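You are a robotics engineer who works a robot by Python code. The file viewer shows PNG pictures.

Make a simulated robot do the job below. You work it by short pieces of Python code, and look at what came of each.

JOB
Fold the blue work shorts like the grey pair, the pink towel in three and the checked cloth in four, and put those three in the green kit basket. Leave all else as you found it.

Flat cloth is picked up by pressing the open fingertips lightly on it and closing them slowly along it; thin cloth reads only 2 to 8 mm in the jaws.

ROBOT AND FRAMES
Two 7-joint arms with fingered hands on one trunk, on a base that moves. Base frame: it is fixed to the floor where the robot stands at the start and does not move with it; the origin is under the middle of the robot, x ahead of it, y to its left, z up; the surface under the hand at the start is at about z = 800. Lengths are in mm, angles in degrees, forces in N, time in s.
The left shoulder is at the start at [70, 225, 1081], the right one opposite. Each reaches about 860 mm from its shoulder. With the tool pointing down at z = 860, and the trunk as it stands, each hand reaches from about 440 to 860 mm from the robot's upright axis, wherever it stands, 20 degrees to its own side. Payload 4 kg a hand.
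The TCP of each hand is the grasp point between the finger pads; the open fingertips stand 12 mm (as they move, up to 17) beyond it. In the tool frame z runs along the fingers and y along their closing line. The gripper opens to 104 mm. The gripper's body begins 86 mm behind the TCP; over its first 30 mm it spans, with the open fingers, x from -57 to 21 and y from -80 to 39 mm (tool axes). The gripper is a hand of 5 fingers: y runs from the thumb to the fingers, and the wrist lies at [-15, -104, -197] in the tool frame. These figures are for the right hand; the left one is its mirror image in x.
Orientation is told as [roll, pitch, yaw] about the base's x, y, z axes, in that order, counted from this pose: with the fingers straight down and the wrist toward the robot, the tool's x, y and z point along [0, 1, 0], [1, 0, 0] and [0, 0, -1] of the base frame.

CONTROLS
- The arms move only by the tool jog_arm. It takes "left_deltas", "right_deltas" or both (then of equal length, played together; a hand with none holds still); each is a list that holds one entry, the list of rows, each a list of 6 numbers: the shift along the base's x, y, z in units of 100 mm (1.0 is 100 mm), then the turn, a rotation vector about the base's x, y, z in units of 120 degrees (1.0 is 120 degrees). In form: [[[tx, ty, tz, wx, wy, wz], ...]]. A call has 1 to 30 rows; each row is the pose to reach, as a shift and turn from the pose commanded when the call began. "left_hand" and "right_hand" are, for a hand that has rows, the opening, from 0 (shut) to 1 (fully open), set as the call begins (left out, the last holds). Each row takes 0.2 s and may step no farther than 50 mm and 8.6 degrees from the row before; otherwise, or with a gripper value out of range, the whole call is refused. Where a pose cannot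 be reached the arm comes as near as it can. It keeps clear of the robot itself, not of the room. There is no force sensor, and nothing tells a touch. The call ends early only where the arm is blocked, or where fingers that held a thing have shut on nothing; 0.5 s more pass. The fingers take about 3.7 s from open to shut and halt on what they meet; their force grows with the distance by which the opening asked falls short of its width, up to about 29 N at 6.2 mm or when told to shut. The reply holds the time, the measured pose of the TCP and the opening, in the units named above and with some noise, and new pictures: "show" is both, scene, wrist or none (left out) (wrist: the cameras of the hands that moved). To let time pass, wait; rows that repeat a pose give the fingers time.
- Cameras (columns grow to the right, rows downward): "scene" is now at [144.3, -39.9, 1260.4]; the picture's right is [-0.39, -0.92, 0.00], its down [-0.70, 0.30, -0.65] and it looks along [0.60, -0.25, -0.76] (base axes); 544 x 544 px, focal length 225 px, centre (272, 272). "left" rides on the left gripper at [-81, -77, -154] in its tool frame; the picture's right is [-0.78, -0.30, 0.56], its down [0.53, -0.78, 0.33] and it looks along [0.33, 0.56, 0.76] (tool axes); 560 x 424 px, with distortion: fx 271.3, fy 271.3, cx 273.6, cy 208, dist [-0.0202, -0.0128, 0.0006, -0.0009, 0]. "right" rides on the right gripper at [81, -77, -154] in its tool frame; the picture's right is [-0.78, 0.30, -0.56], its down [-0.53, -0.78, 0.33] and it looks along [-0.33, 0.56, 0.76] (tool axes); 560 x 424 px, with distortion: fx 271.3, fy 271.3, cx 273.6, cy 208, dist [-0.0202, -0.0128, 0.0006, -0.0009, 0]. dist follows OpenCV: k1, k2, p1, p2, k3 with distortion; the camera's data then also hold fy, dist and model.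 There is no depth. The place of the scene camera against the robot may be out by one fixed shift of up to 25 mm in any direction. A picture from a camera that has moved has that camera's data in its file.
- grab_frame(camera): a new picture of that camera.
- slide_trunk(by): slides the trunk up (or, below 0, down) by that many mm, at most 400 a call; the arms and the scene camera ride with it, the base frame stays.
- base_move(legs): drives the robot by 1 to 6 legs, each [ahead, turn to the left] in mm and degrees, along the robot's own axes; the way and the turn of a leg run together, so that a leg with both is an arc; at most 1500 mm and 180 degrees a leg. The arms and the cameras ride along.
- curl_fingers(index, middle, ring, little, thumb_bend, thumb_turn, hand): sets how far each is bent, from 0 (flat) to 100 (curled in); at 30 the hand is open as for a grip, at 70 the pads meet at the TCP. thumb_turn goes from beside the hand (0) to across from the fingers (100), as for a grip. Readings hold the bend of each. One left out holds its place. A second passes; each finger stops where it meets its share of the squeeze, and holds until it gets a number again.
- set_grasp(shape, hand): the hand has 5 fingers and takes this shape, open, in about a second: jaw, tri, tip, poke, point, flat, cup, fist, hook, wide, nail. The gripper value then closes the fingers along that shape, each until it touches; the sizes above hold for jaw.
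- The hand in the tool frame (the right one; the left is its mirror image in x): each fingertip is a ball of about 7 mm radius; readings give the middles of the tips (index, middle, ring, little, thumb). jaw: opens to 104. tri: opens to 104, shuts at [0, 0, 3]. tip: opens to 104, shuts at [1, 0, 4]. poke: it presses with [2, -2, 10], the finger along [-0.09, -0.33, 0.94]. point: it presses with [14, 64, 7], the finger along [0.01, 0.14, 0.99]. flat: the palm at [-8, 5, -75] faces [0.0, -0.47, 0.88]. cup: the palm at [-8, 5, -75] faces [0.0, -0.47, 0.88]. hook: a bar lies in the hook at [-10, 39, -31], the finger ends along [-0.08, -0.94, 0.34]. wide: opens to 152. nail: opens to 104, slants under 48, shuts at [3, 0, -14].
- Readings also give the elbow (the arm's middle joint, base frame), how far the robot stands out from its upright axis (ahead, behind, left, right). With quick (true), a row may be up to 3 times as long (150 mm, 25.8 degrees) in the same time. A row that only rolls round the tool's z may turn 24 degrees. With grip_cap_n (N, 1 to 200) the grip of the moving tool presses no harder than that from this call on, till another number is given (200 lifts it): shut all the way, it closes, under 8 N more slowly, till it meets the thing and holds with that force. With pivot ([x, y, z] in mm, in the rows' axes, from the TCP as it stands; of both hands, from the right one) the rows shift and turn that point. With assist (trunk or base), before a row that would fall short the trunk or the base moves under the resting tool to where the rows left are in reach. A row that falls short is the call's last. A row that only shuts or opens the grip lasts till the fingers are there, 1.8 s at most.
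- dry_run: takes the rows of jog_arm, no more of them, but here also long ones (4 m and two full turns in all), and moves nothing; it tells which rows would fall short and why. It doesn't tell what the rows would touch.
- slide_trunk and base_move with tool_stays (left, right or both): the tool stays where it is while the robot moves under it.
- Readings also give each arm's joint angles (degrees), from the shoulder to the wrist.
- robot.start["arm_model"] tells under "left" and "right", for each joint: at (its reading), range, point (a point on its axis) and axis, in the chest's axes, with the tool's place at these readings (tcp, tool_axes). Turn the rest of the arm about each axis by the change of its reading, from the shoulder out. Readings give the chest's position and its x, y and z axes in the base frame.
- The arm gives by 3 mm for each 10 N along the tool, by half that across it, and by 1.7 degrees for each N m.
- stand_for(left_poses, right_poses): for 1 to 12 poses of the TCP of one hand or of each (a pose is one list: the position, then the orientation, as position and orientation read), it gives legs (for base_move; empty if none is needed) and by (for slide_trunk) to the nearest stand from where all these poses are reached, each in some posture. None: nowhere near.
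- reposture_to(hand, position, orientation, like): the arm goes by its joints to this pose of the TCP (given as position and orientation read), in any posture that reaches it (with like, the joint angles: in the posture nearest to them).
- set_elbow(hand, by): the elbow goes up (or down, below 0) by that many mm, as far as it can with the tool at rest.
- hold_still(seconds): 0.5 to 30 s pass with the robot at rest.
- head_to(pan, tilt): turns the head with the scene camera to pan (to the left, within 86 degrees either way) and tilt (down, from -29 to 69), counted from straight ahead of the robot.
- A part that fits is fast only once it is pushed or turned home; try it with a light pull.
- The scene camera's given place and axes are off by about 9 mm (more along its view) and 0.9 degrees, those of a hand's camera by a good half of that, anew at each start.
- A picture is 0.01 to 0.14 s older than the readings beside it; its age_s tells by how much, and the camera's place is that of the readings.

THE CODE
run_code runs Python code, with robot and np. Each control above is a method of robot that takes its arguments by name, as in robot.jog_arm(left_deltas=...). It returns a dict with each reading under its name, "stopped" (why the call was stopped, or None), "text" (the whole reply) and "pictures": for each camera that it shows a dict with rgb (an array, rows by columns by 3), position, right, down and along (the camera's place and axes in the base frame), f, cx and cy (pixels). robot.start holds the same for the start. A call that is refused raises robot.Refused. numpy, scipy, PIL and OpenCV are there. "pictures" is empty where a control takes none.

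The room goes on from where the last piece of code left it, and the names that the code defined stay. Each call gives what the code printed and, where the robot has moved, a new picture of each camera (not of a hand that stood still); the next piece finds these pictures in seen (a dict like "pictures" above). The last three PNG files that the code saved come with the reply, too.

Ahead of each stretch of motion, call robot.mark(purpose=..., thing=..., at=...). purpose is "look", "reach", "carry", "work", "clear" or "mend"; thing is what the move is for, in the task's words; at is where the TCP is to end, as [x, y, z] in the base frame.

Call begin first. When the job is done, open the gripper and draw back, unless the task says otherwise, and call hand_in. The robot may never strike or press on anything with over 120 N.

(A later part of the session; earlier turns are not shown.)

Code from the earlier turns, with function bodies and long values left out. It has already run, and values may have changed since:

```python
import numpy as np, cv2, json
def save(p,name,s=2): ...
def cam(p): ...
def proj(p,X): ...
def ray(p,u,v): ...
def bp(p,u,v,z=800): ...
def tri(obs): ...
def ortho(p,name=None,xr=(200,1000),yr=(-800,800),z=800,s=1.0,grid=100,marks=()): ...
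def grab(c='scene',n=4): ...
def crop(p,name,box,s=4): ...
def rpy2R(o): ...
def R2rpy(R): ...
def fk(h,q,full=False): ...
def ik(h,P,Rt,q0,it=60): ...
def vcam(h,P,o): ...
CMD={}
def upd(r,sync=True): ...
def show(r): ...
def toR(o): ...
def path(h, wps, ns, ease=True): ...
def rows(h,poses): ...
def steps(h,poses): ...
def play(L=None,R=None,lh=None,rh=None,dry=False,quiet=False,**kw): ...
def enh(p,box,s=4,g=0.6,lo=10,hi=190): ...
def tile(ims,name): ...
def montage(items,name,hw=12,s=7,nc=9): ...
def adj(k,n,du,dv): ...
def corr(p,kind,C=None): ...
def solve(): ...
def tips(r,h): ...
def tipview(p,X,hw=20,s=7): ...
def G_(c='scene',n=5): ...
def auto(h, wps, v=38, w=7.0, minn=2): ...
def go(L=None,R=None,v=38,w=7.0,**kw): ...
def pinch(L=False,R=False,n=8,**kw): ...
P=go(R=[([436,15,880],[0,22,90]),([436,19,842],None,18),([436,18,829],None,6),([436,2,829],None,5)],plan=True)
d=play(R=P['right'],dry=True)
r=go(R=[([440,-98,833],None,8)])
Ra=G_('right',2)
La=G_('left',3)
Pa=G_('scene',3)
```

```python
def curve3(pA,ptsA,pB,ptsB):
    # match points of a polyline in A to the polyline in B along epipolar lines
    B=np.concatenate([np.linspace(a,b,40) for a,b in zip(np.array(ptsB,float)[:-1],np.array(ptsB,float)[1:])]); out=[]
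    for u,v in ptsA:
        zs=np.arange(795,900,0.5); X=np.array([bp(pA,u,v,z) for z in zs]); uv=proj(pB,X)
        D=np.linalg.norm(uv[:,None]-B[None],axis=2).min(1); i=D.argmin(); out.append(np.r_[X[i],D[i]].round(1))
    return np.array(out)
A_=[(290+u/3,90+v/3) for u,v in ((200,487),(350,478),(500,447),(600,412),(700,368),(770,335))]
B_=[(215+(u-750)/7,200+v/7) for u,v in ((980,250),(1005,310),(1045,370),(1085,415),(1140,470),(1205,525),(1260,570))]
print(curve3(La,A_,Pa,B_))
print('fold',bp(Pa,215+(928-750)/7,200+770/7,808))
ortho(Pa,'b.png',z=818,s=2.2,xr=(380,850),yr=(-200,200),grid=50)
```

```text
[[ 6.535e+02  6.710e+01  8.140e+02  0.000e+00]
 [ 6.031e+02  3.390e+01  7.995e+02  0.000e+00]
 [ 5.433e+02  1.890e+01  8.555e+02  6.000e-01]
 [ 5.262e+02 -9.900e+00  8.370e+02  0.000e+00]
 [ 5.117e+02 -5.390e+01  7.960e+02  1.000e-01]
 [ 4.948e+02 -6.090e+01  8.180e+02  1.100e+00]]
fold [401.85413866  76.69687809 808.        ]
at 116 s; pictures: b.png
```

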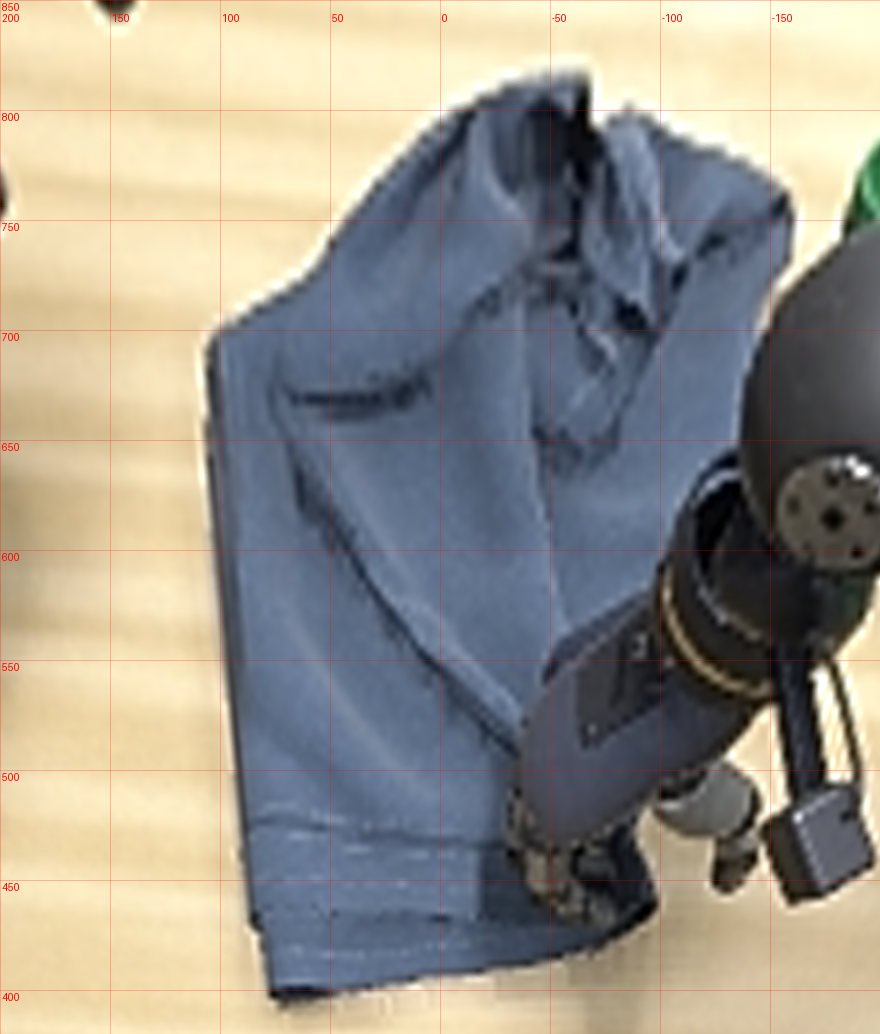

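```python
robot.mark(purpose='mend',thing='blue work shorts (turn over the flap at the hip)',at=[570,-10,830])
P=go(R=[([445,-100,870],None,18),([550,30,872],[0,25,100]),([562,42,832],None,14),([570,-8,831],None,9)],plan=True)
d=play(R=P['right'],dry=True)
if 'every row is in reach' in d['text']:
    r=play(R=P['right'],rh=0.5); print(tips(r,'right').round())
    Ra=G_('right',2); La=G_('left',2); Pa=G_('scene',3)
    tile([enh(Ra,(130,60,400,380),3,0.6,5,200),enh(La,(330,100,560,424),3,0.7,5,200)],'a.png')
```

```text
R steps [40.7  1.8]
every row is in reach
right fingertips at the last pose, as now bent (base frame): [[560.0, 13.0, 816.0], [577.0, 17.0, 816.0], [593.0, 22.0, 819.0], [607.0, 31.0, 829.0], [575.0, -35.0, 841.0]]
t 120.8 stopped None chest [0.2, 0.2, 1231.3] base [-1.0, -0.5, -0.0]
  left [599.5, 120.3, 1010.3] [0.0, -10.1, -35.2] w 52.6 q [51.0, 37.4, -44.5, 103.4, 52.7, -67.2, 12.8] elb [289.0, 414.0, 1072.0]
  right [569.7, -8.0, 831.0] [-0.1, 24.9, 100.2] w 52.2 q [70.1, 6.2, -88.1, 56.0, 83.1, -71.0, -51.6] elb [381.0, -241.0, 1120.0]
[[559.  19. 813.]
 [575.  22. 813.]
 [591.  28. 817.]
 [606.  38. 826.]
 [575. -39. 843.]]
at 121 s; pictures: scene, right, a.png
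```

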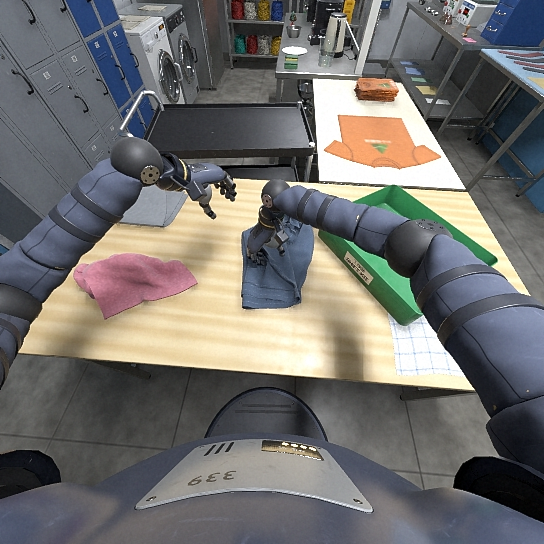

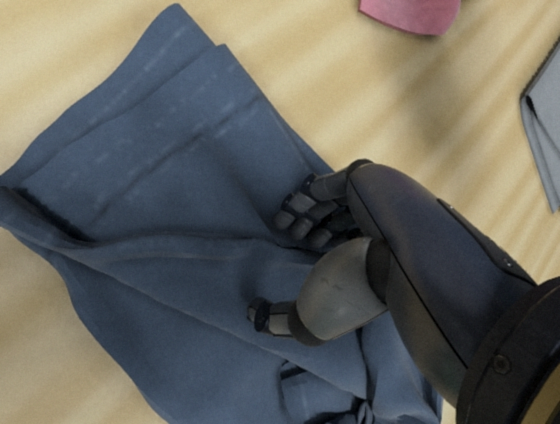

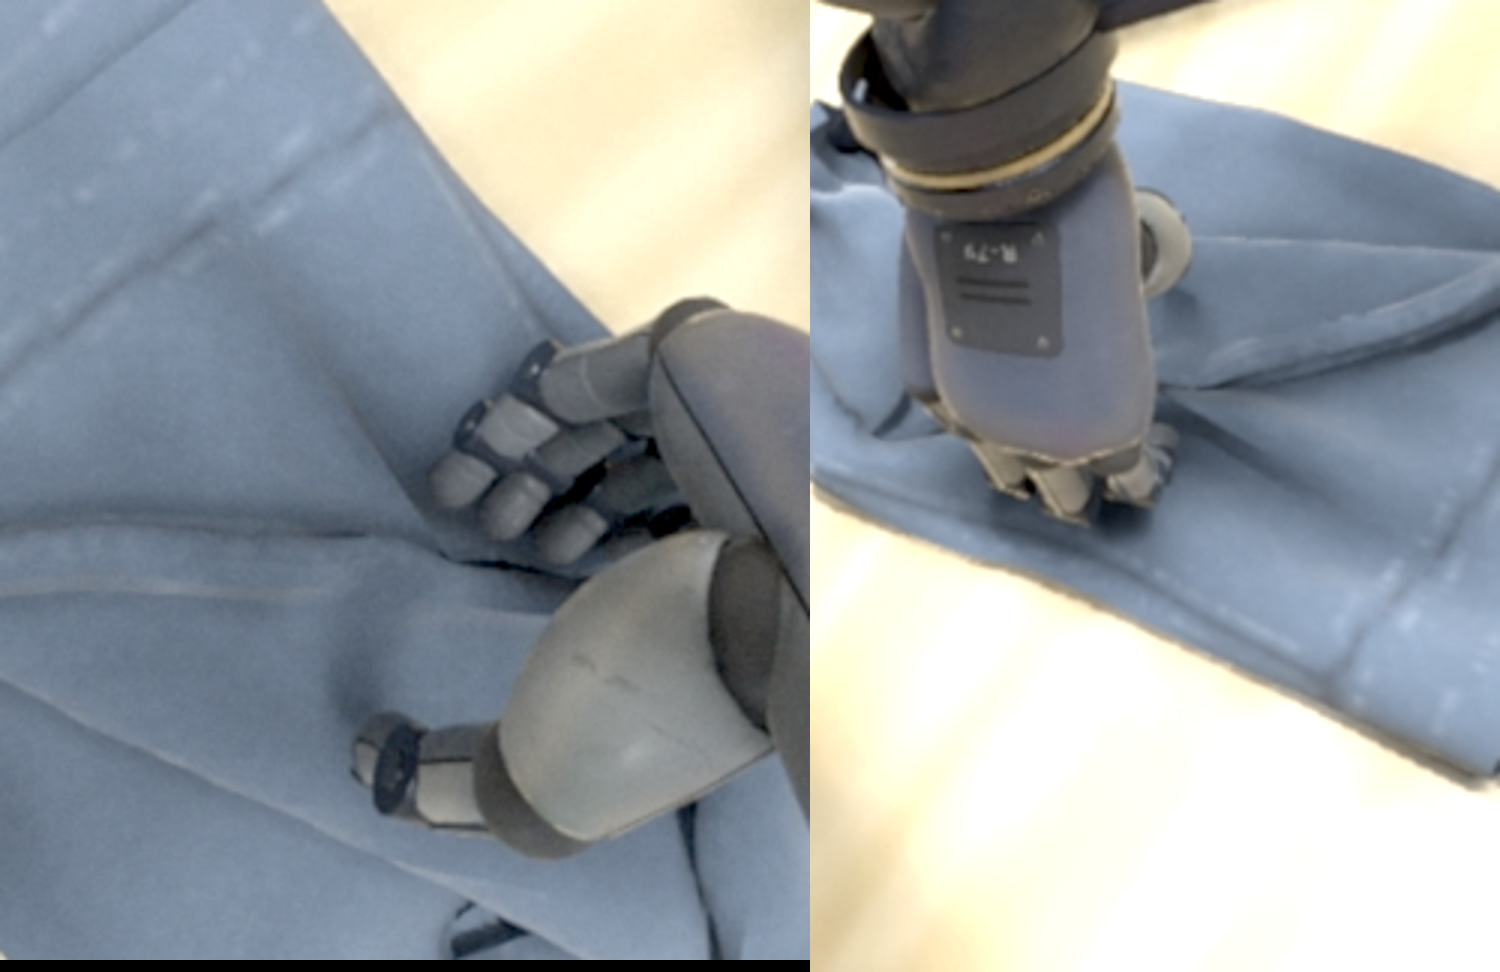

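```python
r=go(R=[([565,0,875],None,20),([470,-150,965],[0,0,45])])
Ra=G_('right',4); La=G_('left',3); Pa=G_('scene',4)
tile([enh(Ra,(0,60,330,380),2.6,0.6,5,200),enh(Pa,(215,200,335,325),6.5,0.7,5,200)],'a.png')
ortho(Ra,'b.png',z=810,s=2.2,xr=(360,850),yr=(-200,200),grid=50); enh(La,(290,90,560,424),3,0.7,10,210).save('c.png')
```

```text
t 123.7 stopped None chest [0.1, -0.2, 1231.4] base [-1.0, -0.5, -0.0]
  left [599.4, 120.0, 1010.3] [0.0, -10.1, -35.2] w 52.6 q [51.0, 37.4, -44.5, 103.4, 52.7, -67.2, 12.8] elb [289.0, 414.0, 1072.0]
  right [469.5, -150.2, 965.4] [0.0, -0.2, 45.2] w 51.8 q [66.7, 59.3, -76.2, 122.5, 64.6, -55.4, 20.2] elb [242.0, -499.0, 1163.0]
at 124 s; pictures: scene, right, a.png, b.png, c.png
```

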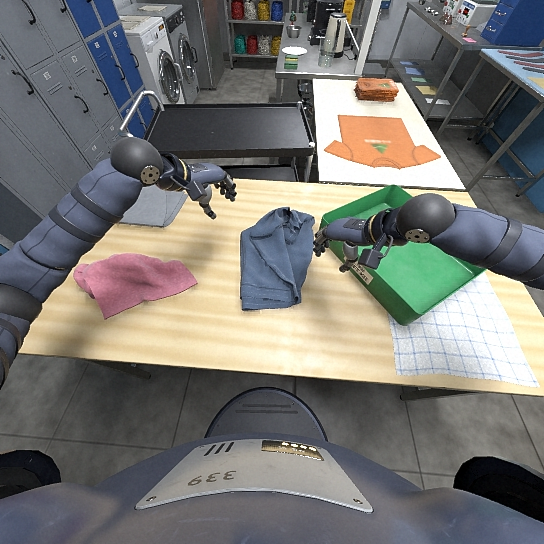

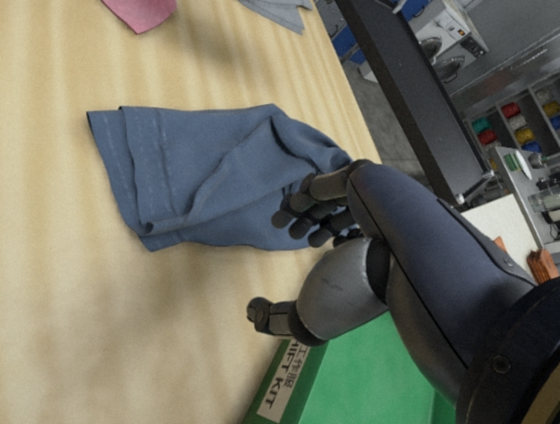

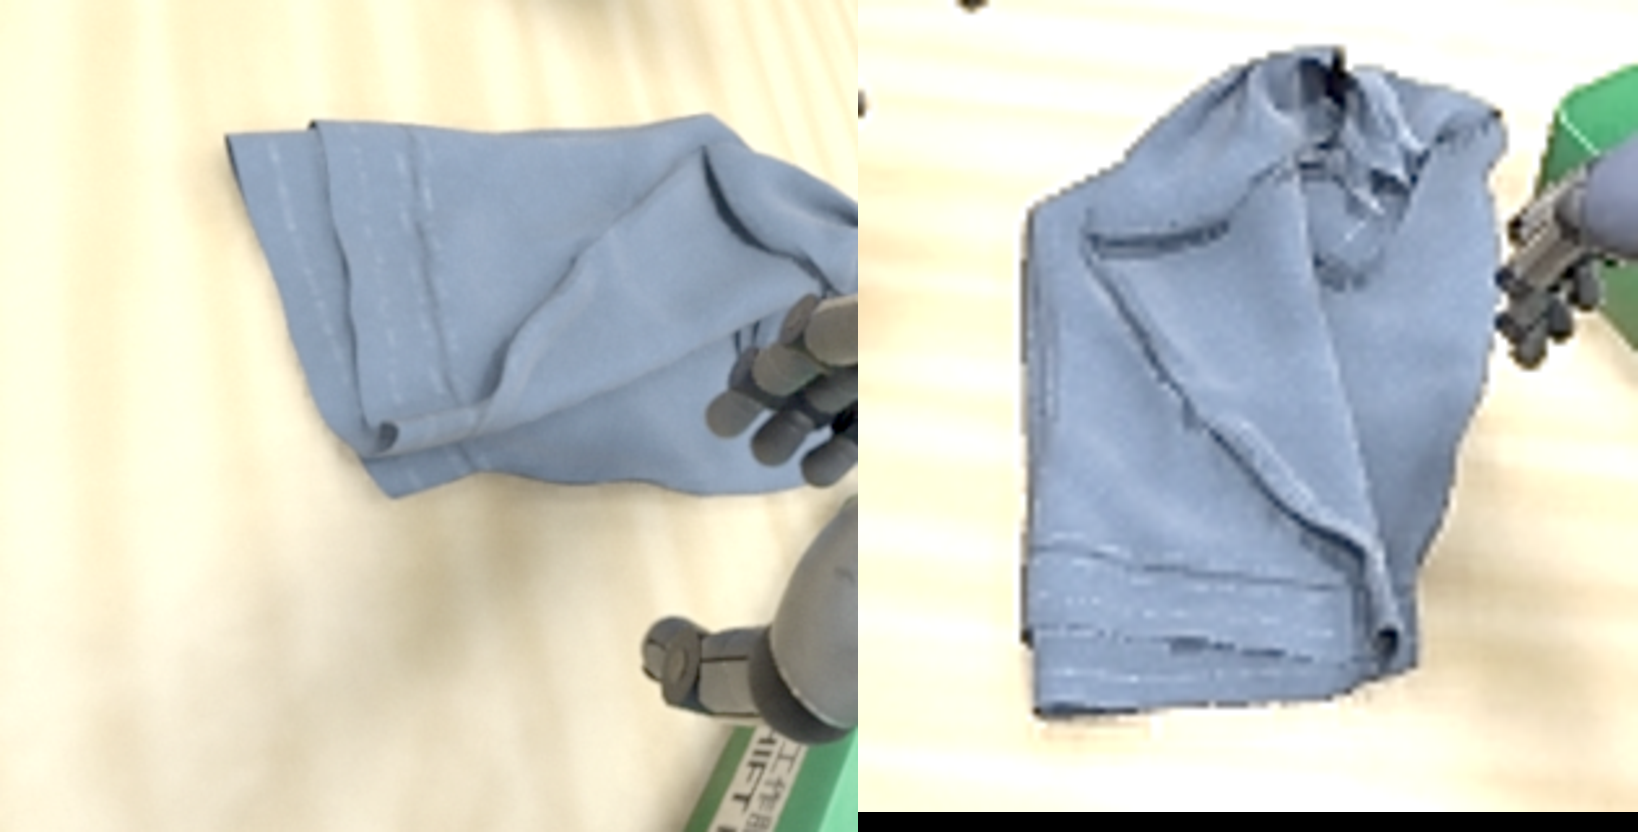

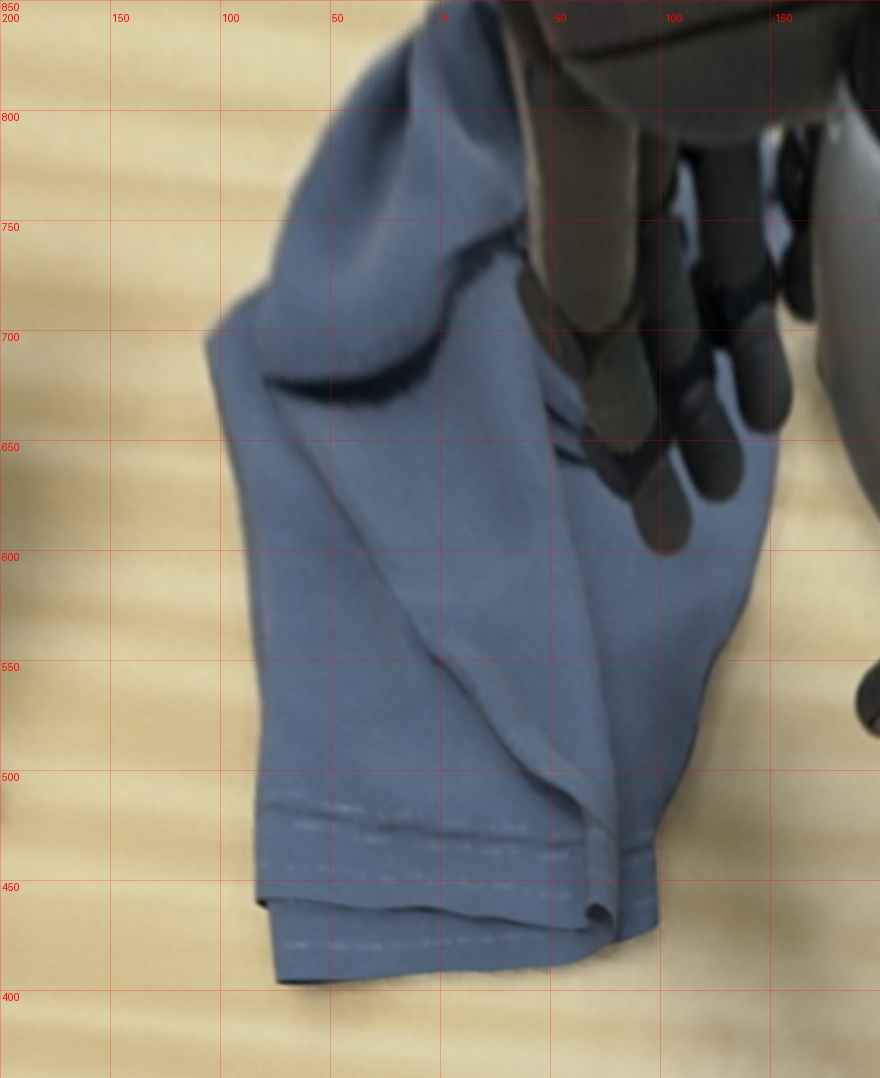

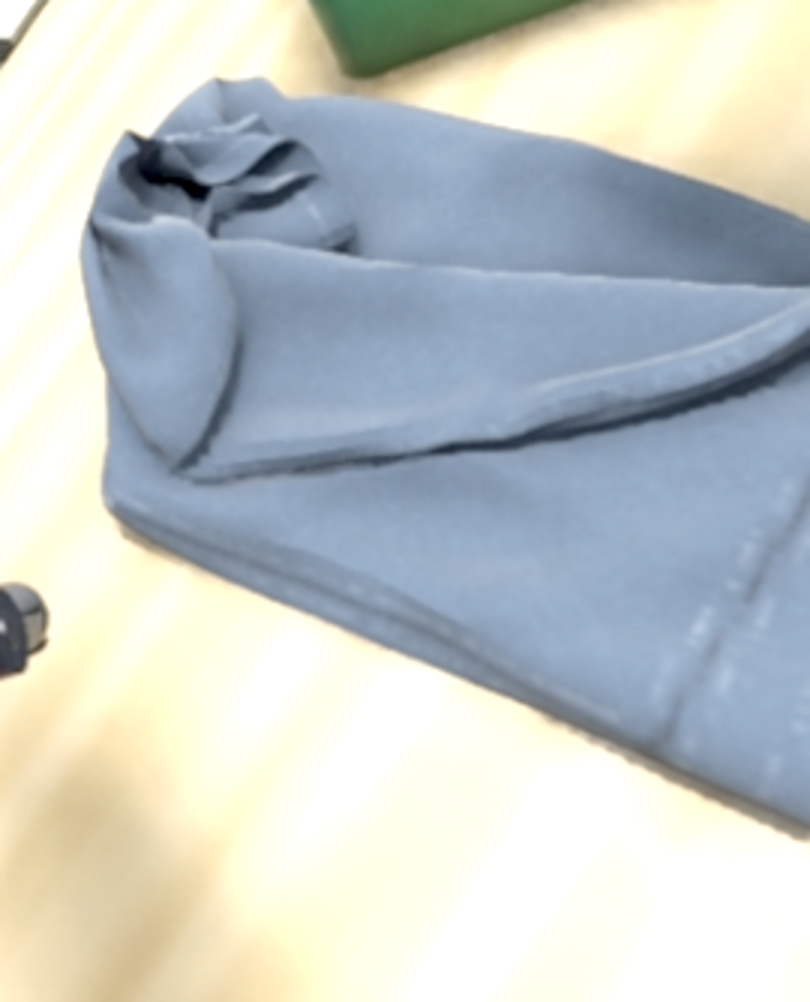

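```python
fR=lambda u,v:(Ra,u/2.6,60+v/2.6); fP=lambda u,v:(Pa,215+(u-858)/6.5,200+v/6.5); fL=lambda u,v:(La,290+u/3,90+v/3)
print('bend',tri([fR(705,148),fP(1088,243),fL(178,468)]))
print('notch',tri([fR(578,257),fP(1190,412)]))
print('crotch',tri([fR(708,114),fP(1030,207),fL(104,500)]))
print('ridge end',tri([fR(828,285),fP(1297,172),fL(212,237)]))
print('curl',tri([fR(388,425),fP(1385,630)]))
print('lowc',tri([fR(394,498),fP(1417,665)]))
print('backfold',tri([fR(226,133),fP(1036,712)]))
print('frontfold',tri([fR(312,121),fP(1024,635)]))
enh(Ra,(60,80,360,280),4.5,0.8,30,170).save('a.png')
```

```text
bend (array([659.3298803 ,  64.90786538, 825.8152691 ]), [array([-0.9,  0.6]), array([-0.2, -0.8]), array([0.9, 0.1])])
notch (array([563.31064436,   8.64193436, 802.13891964]), [array([ 2.1, -0.9]), array([0.1, 1. ])])
crotch (array([683.64929005,  95.60807725, 822.76122834]), [array([ 1.7, -0. ]), array([ 0.3, -0.3]), array([1.6, 2.6])])
ridge end (array([696.85807215, -43.33526162, 842.55737203]), [array([-2.4,  0.5]), array([-0.1, -0.9]), array([-0., -1.])])
curl (array([426.78132315, -77.43345585, 846.86698619]), [array([ 0.1, -0.1]), array([0., 0.])])
lowc (array([433.64811547, -97.33518843, 798.17901147]), [array([ 0.1, -0.1]), array([0., 0.])])
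backfold (array([402.4925375 ,  71.15695243, 813.38111209]), [array([-1.1,  0.6]), array([-0.2, -0.5])])
frontfold (array([438.35067293,  79.23132947, 813.7257756 ]), [array([-0.7,  0.4]), array([-0.1, -0.3])])
at 124 s; pictures: a.png
```

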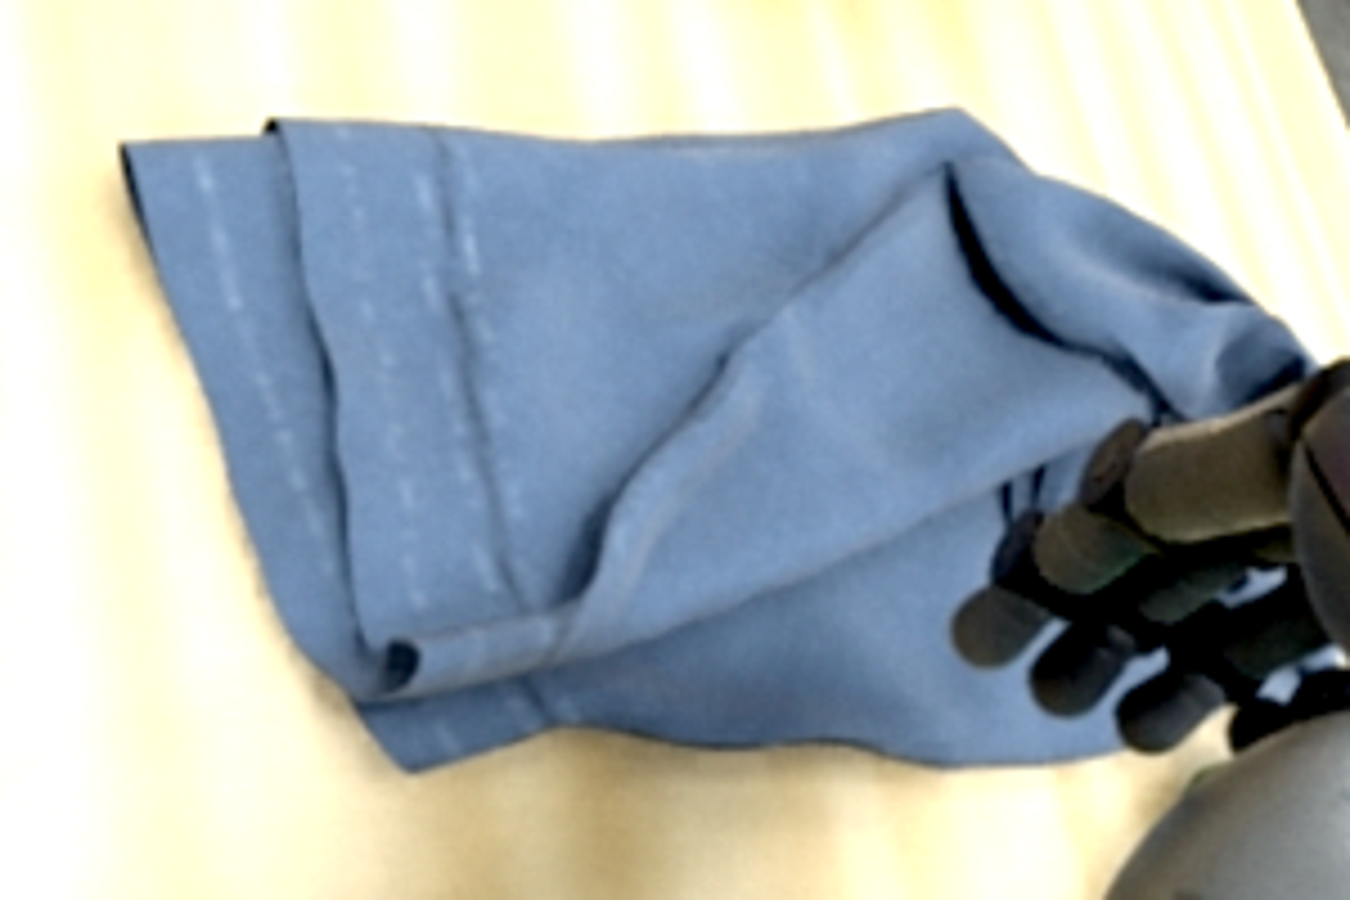

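```python
robot.mark(purpose='mend',thing='blue work shorts (pinch the folded-back flap)',at=[672,36,833])
P=go(L=[([480,240,990],[0,0,-45]),([450,250,960],[0,0,-50])],R=[([600,-10,940],[0,-3,20]),([672,36,880],[0,-5,10])],plan=True)
d=play(P['left'],P['right'],dry=True)
if 'every row is in reach' in d['text']:
    R_=P['right']; CM=CMD['right']; CMD['right']=R_[-1]; R_=R_+path('right',[([672,36,833],None)],[4]); CMD['right']=CM
    r=play(P['left'],R_,rh=0.68); print(tips(r,'right').round())
    Ra=G_('right',2)
    r=pinch(R=True,n=2)
    Rb=G_('right',2)
    r=go(R=[([668,28,900],None,16)])
    Rc=G_('right',2); La=G_('left',3); Pa=G_('scene',3)
    tile([enh(x,(130,130,370,370),2.2,0.6,5,200) for x in (Ra,Rb,Rc)],'a.png'); enh(La,(290,0,560,300),3,0.7,10,210).save('c.png')
```

```text
L steps [40.3  2.6]
R steps [40.2  4.6]
every row is in reach
left fingertips at the last pose, as now bent (base frame): [[466.0, 221.0, 956.0], [479.0, 232.0, 956.0], [493.0, 242.0, 959.0], [505.0, 251.0, 972.0], [428.0, 276.0, 957.0]]
right fingertips at the last pose, as now bent (base frame): [[704.0, 48.0, 879.0], [707.0, 31.0, 879.0], [710.0, 14.0, 883.0], [714.0, 0.0, 895.0], [639.0, 30.0, 874.0]]
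t 126.7 stopped None chest [0.0, 0.1, 1231.2] base [-1.0, -0.5, -0.0]
  left [449.0, 249.9, 960.4] [0.1, 0.0, -50.1] w 52.6 q [31.1, 69.4, -36.2, 121.0, 79.0, -59.5, -9.9] elb [149.0, 530.0, 1131.0]
  right [672.1, 35.4, 833.1] [-0.2, -5.1, 10.0] w 69.8 q [61.3, 5.5, -80.1, 59.9, 26.6, -54.2, 58.2] elb [361.0, -237.0, 1076.0]
[[713.  48. 833.]
 [716.  32. 833.]
 [719.  16. 837.]
 [721.   1. 850.]
 [630.  27. 827.]]
t 130.3 stopped None chest [0.0, 0.2, 1231.2] base [-1.0, -0.5, -0.0]
  left [449.1, 250.2, 960.2] [0.1, 0.0, -50.1] w 52.6 q [31.1, 69.5, -36.2, 120.9, 79.0, -59.5, -9.9] elb [149.0, 530.0, 1131.0]
  right [672.0, 35.9, 833.7] [-0.2, -5.1, 10.0] w 0.0 q [61.4, 5.4, -80.1, 59.9, 26.7, -54.3, 58.0] elb [362.0, -236.0, 1076.0]
right [[5.7, 3.7, 5.0], [-7.0, 3.2, 3.8], [-26.5, -1.0, 0.6], [-42.9, 2.1, -11.4], [0.1, -11.6, 2.5]]
t 131.5 stopped None chest [0.3, 0.2, 1231.8] base [-1.0, -0.5, -0.0]
  left [449.5, 250.3, 960.1] [0.1, 0.0, -50.1] w 52.6 q [31.0, 69.4, -36.3, 120.8, 79.0, -59.4, -10.0] elb [149.0, 530.0, 1131.0]
  right [667.9, 28.5, 899.9] [-0.1, -5.1, 10.0] w 0.0 q [66.1, 9.7, -78.2, 70.1, 31.0, -62.5, 57.3] elb [372.0, -261.0, 1103.0]
at 132 s; pictures: scene, right, left, a.png, c.png
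```

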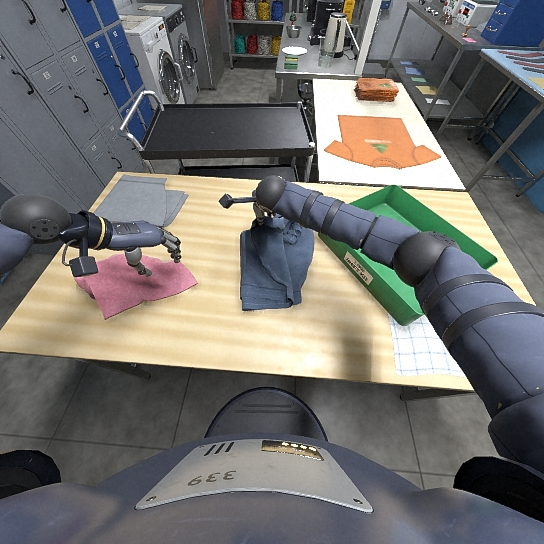

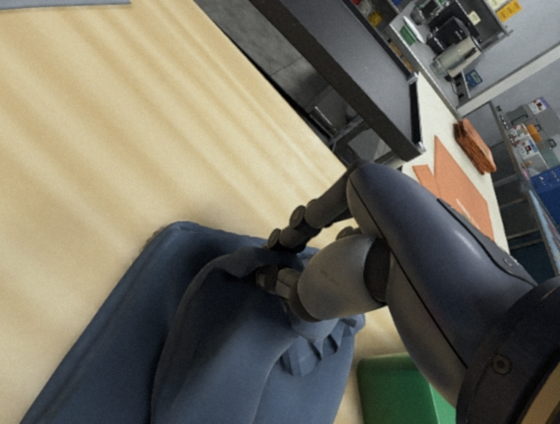

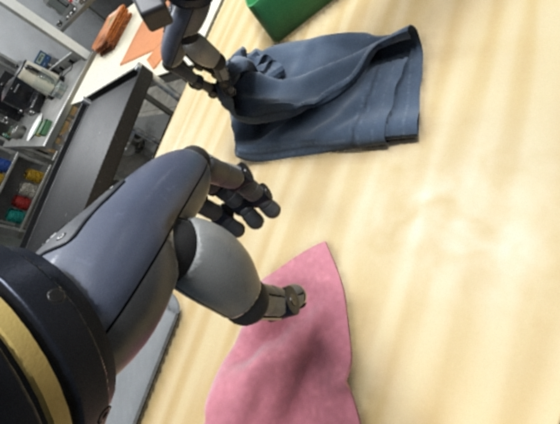

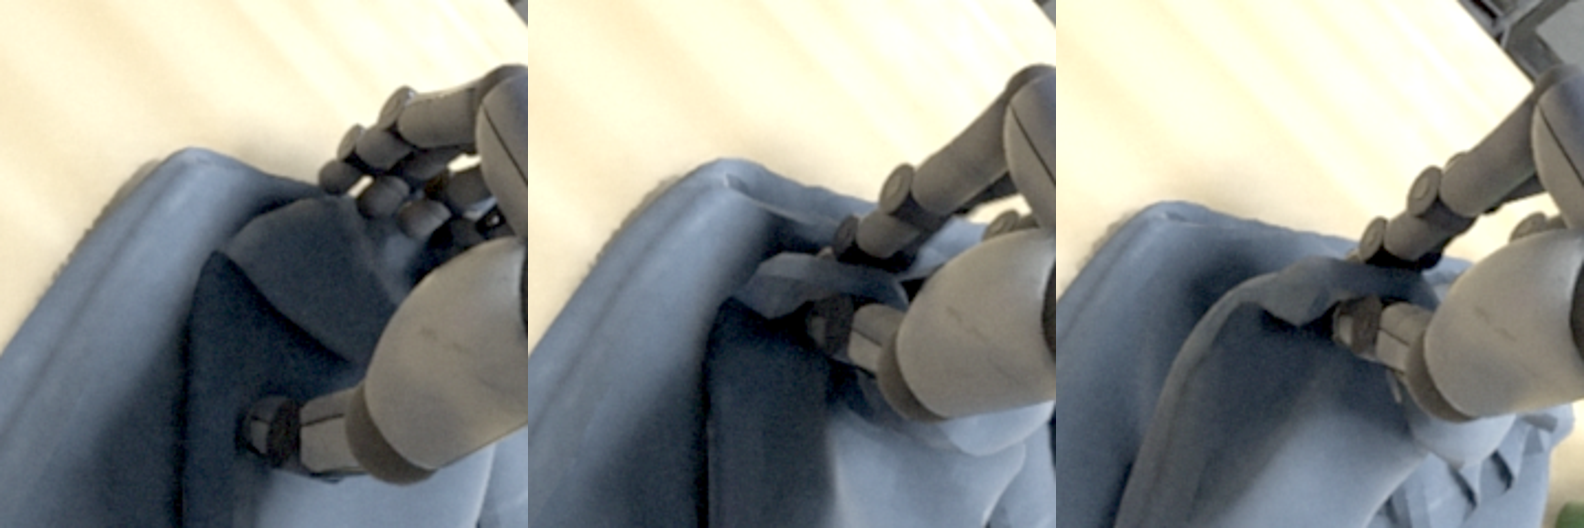

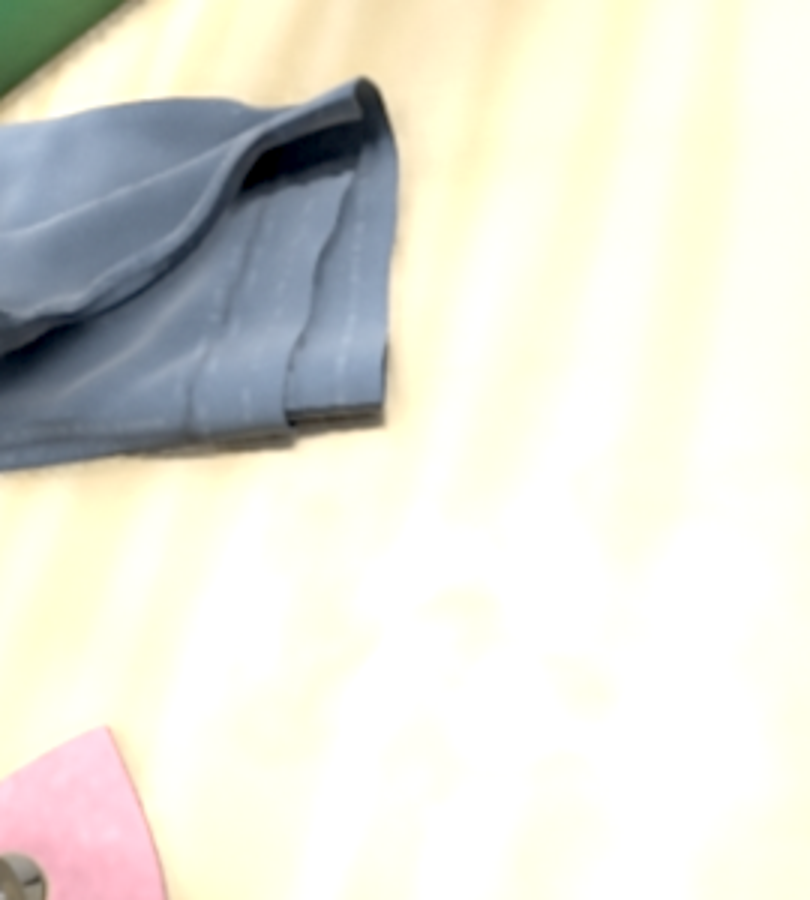

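```python
robot.mark(purpose='work',thing='blue work shorts (lay the top half over to the right)',at=[680,-115,895])
P=go(R=[([672,-35,940],[15,-10,30],20),([680,-115,897],[28,-15,45],18)],plan=True)
d=play(R=P['right'],dry=True)
if 'every row is in reach' in d['text']:
    r=play(R=P['right'])
    Rc=G_('right',2); La=G_('left',3); Pa=G_('scene',3)
    tile([enh(La,(210,0,450,180),3.5,0.7,10,210),enh(Pa,(215,190,345,325),5.5,0.7,5,200)],'c.png')
```

```text
R steps [23.1  7.4]
every row is in reach
right fingertips at the last pose, as now bent (base frame): [[678.0, -107.0, 897.0], [686.0, -114.0, 892.0], [697.0, -133.0, 885.0], [714.0, -143.0, 888.0], [671.0, -121.0, 892.0]]
t 133.9 stopped None chest [0.0, 0.1, 1231.5] base [-1.0, -0.5, -0.0]
  left [449.3, 250.2, 960.3] [0.1, 0.0, -50.1] w 52.6 q [31.1, 69.4, -36.2, 120.9, 79.0, -59.5, -10.0] elb [149.0, 530.0, 1131.0]
  right [679.9, -114.7, 896.6] [28.1, -14.9, 45.0] w 0.0 q [60.3, 20.5, -52.5, 36.6, 111.6, -61.9, -49.3] elb [349.0, -326.0, 1086.0]
at 134 s; pictures: scene, right, c.png
```

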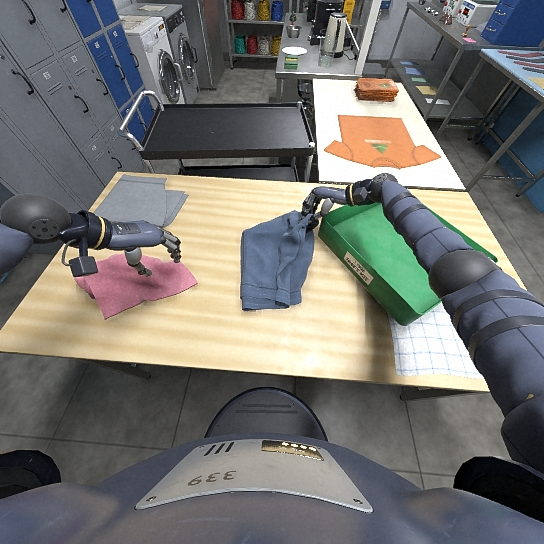

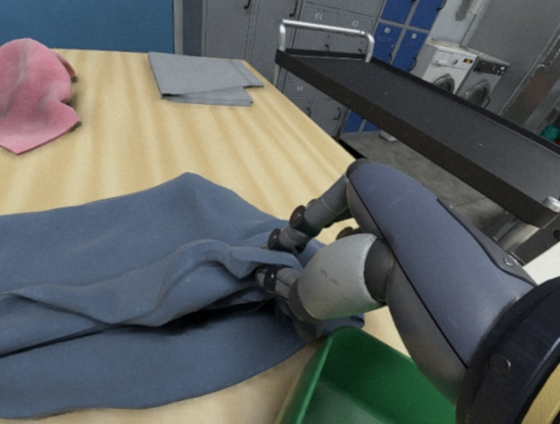

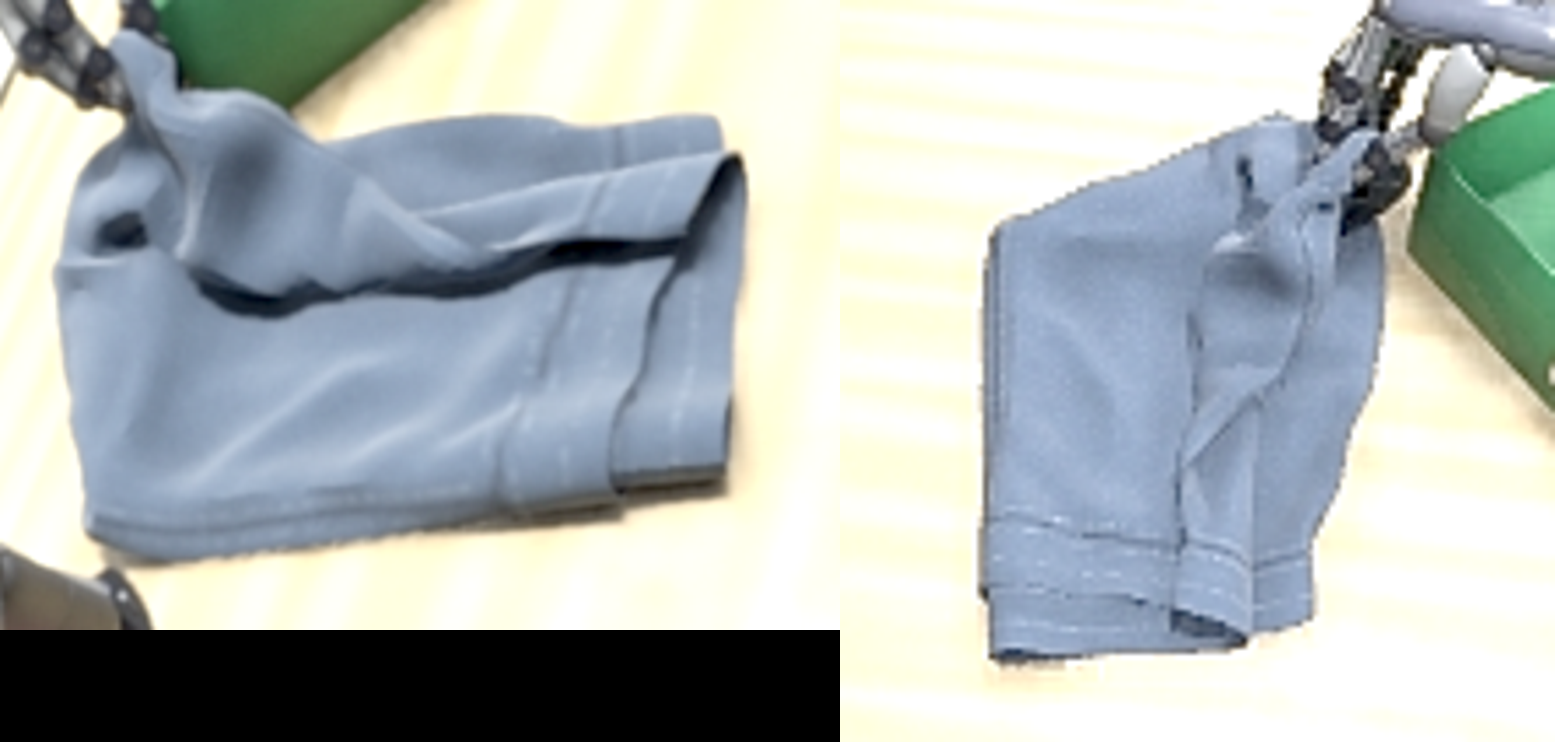

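```python
fP=lambda u,v:(Pa,215+(u-840)/5.5,190+v/5.5); fL=lambda u,v:(La,210+u/3.5,v/3.5)
print('corner',tri([fL(686,238),fP(1172,608)]))
print('band',tri([fL(580,238),fP(1180,548)]))
print('ridge',tri([fL(735,152),fP(1250,630)]))
print('lowc',tri([fL(720,118),fP(1312,618)]))
print('backfold',tri([fL(724,467),fP(992,655)]))
print('seam',tri([fL(470,258),fP(1186,462)]))
ortho(La,'a.png',z=825,s=2.2,xr=(360,850),yr=(-200,200),grid=50); ortho(Pa,'b.png',z=825,s=2.2,xr=(360,850),yr=(-200,200),grid=50)
```

```text
corner (array([426.82587712, -21.18740463, 820.87091727]), [array([-0.2, -0. ]), array([-0. ,  0.1])])
band (array([462.23690629, -25.34544343, 825.5187311 ]), [array([1.7, 0.4]), array([ 0.1, -0.8])])
ridge (array([416.31796382, -61.30039072, 817.35984636]), [array([-0.6, -0.1]), array([-0.1,  0.3])])
lowc (array([428.47861933, -95.23671217, 804.77398298]), [array([-1.3, -0.3]), array([-0.1,  0.6])])
backfold (array([403.18219448,  70.35941368, 811.67246886]), [array([0.1, 0. ]), array([-0., -0.])])
seam (array([511.17538623, -28.21850916, 826.23098257]), [array([-0.8, -0.2]), array([-0. ,  0.4])])
at 134 s; pictures: a.png, b.png
```

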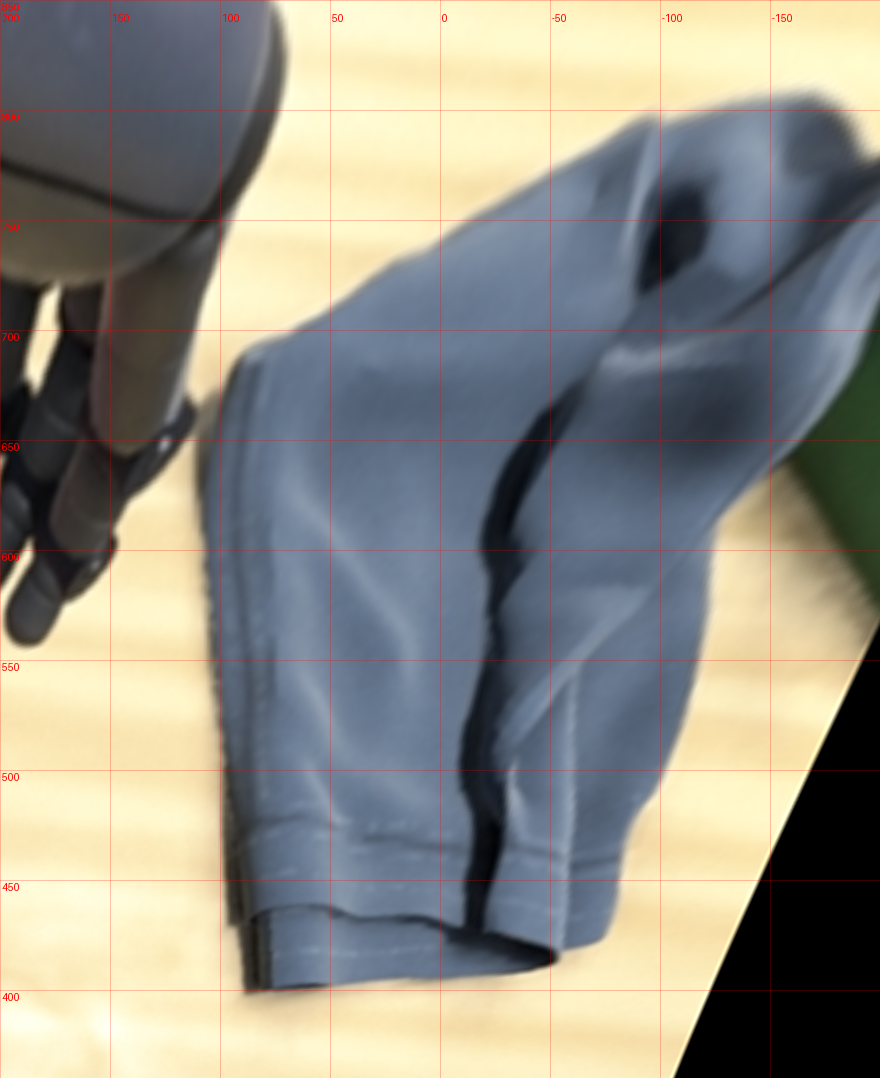

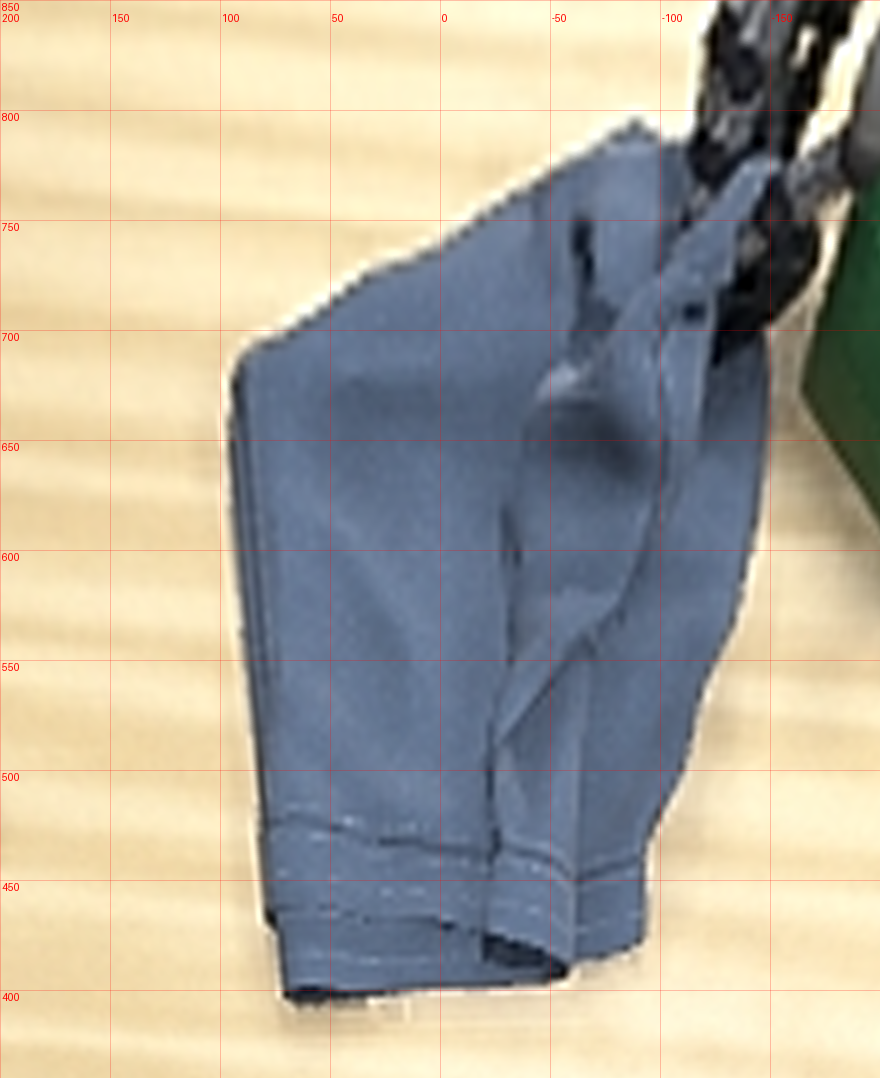

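```python
P=go(R=[([682,-165,958],[28,-18,45],12)],plan=True)
d=play(R=P['right'],dry=True)
if 'every row is in reach' in d['text']:
    r=play(R=P['right'])
    Rc=G_('right',2); La=G_('left',3); Pa=G_('scene',3)
    tile([enh(La,(210,0,450,180),3.5,0.7,10,210),enh(Pa,(215,190,345,325),5.5,0.7,5,200)],'c.png')
```

```text
R steps [12.7  0.5]
every row is in reach
right fingertips at the last pose, as now bent (base frame): [[680.0, -157.0, 959.0], [688.0, -164.0, 953.0], [698.0, -182.0, 947.0], [716.0, -192.0, 949.0], [672.0, -170.0, 953.0]]
t 135.7 stopped None chest [0.4, 0.2, 1230.9] base [-1.0, -0.5, -0.0]
  left [449.6, 250.2, 959.9] [0.1, 0.0, -50.1] w 52.6 q [31.1, 69.4, -36.2, 120.9, 79.1, -59.5, -9.9] elb [149.0, 530.0, 1130.0]
  right [682.4, -165.6, 957.5] [27.9, -18.0, 44.9] w 0.0 q [62.7, 28.4, -51.2, 43.1, 114.9, -65.8, -47.3] elb [340.0, -368.0, 1105.0]
at 136 s; pictures: scene, right, c.png
```

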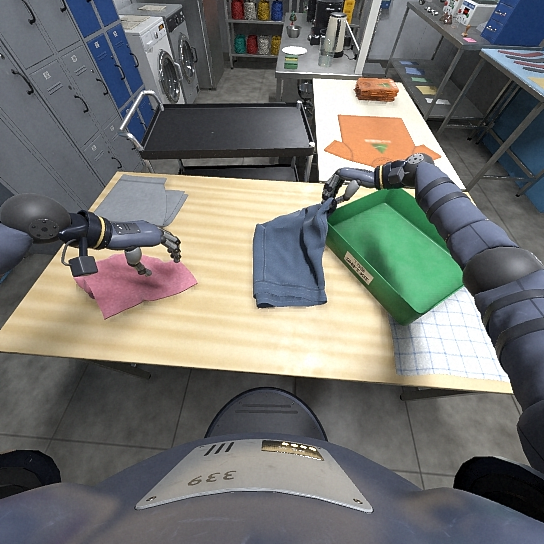

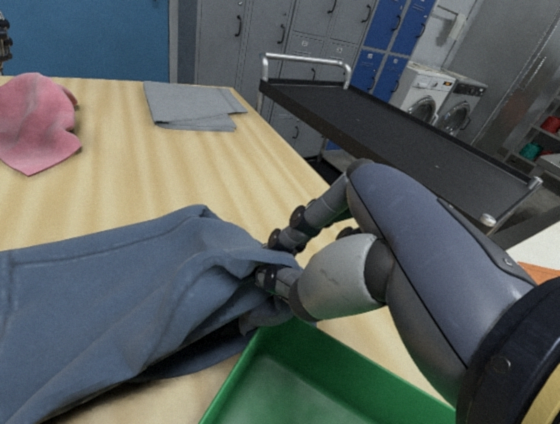

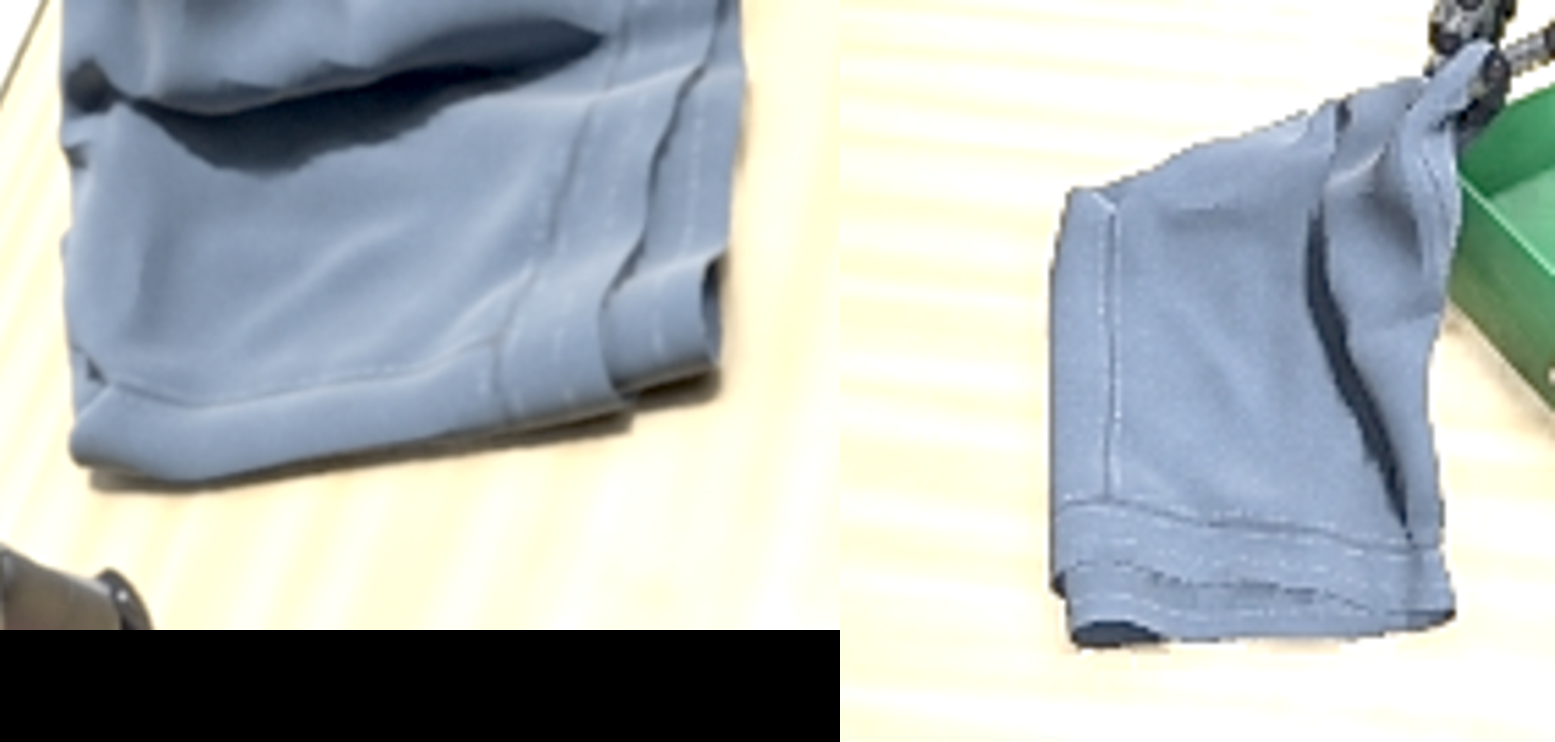

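```python
fP=lambda u,v:(Pa,215+(u-840)/5.5,190+v/5.5); fL=lambda u,v:(La,210+u/3.5,v/3.5)
print('seam/band',tri([fL(500,338),fP(1108,502)]))
print('crotch',tri([fL(110,385),fP(1114,205)]))
print('backfold bottom',tri([fL(712,368),fP(1074,640)]))
print('looptop',tri([fL(718,255),fP(1120,620)]))
ortho(Pa,'b.png',z=812,s=2.2,xr=(360,850),yr=(-280,150),grid=50)
enh(La,(210,0,450,180),5,0.7,10,210).save('a.png')
```

```text
seam/band (array([488.51373012,  13.60550788, 823.52085433]), [array([0.5, 0.1]), array([ 0. , -0.2])])
crotch (array([688.67639811,  16.21027757, 839.18017905]), [array([-0.5, -0. ]), array([0.1, 0.3])])
backfold bottom (array([412.91822171,  28.88341106, 810.00512748]), [array([0., 0.]), array([0., 0.])])
looptop (array([410.7542061 ,   5.05538884, 838.3365203 ]), [array([-0.7, -0.2]), array([-0.1,  0.3])])
at 136 s; pictures: b.png, a.png
```

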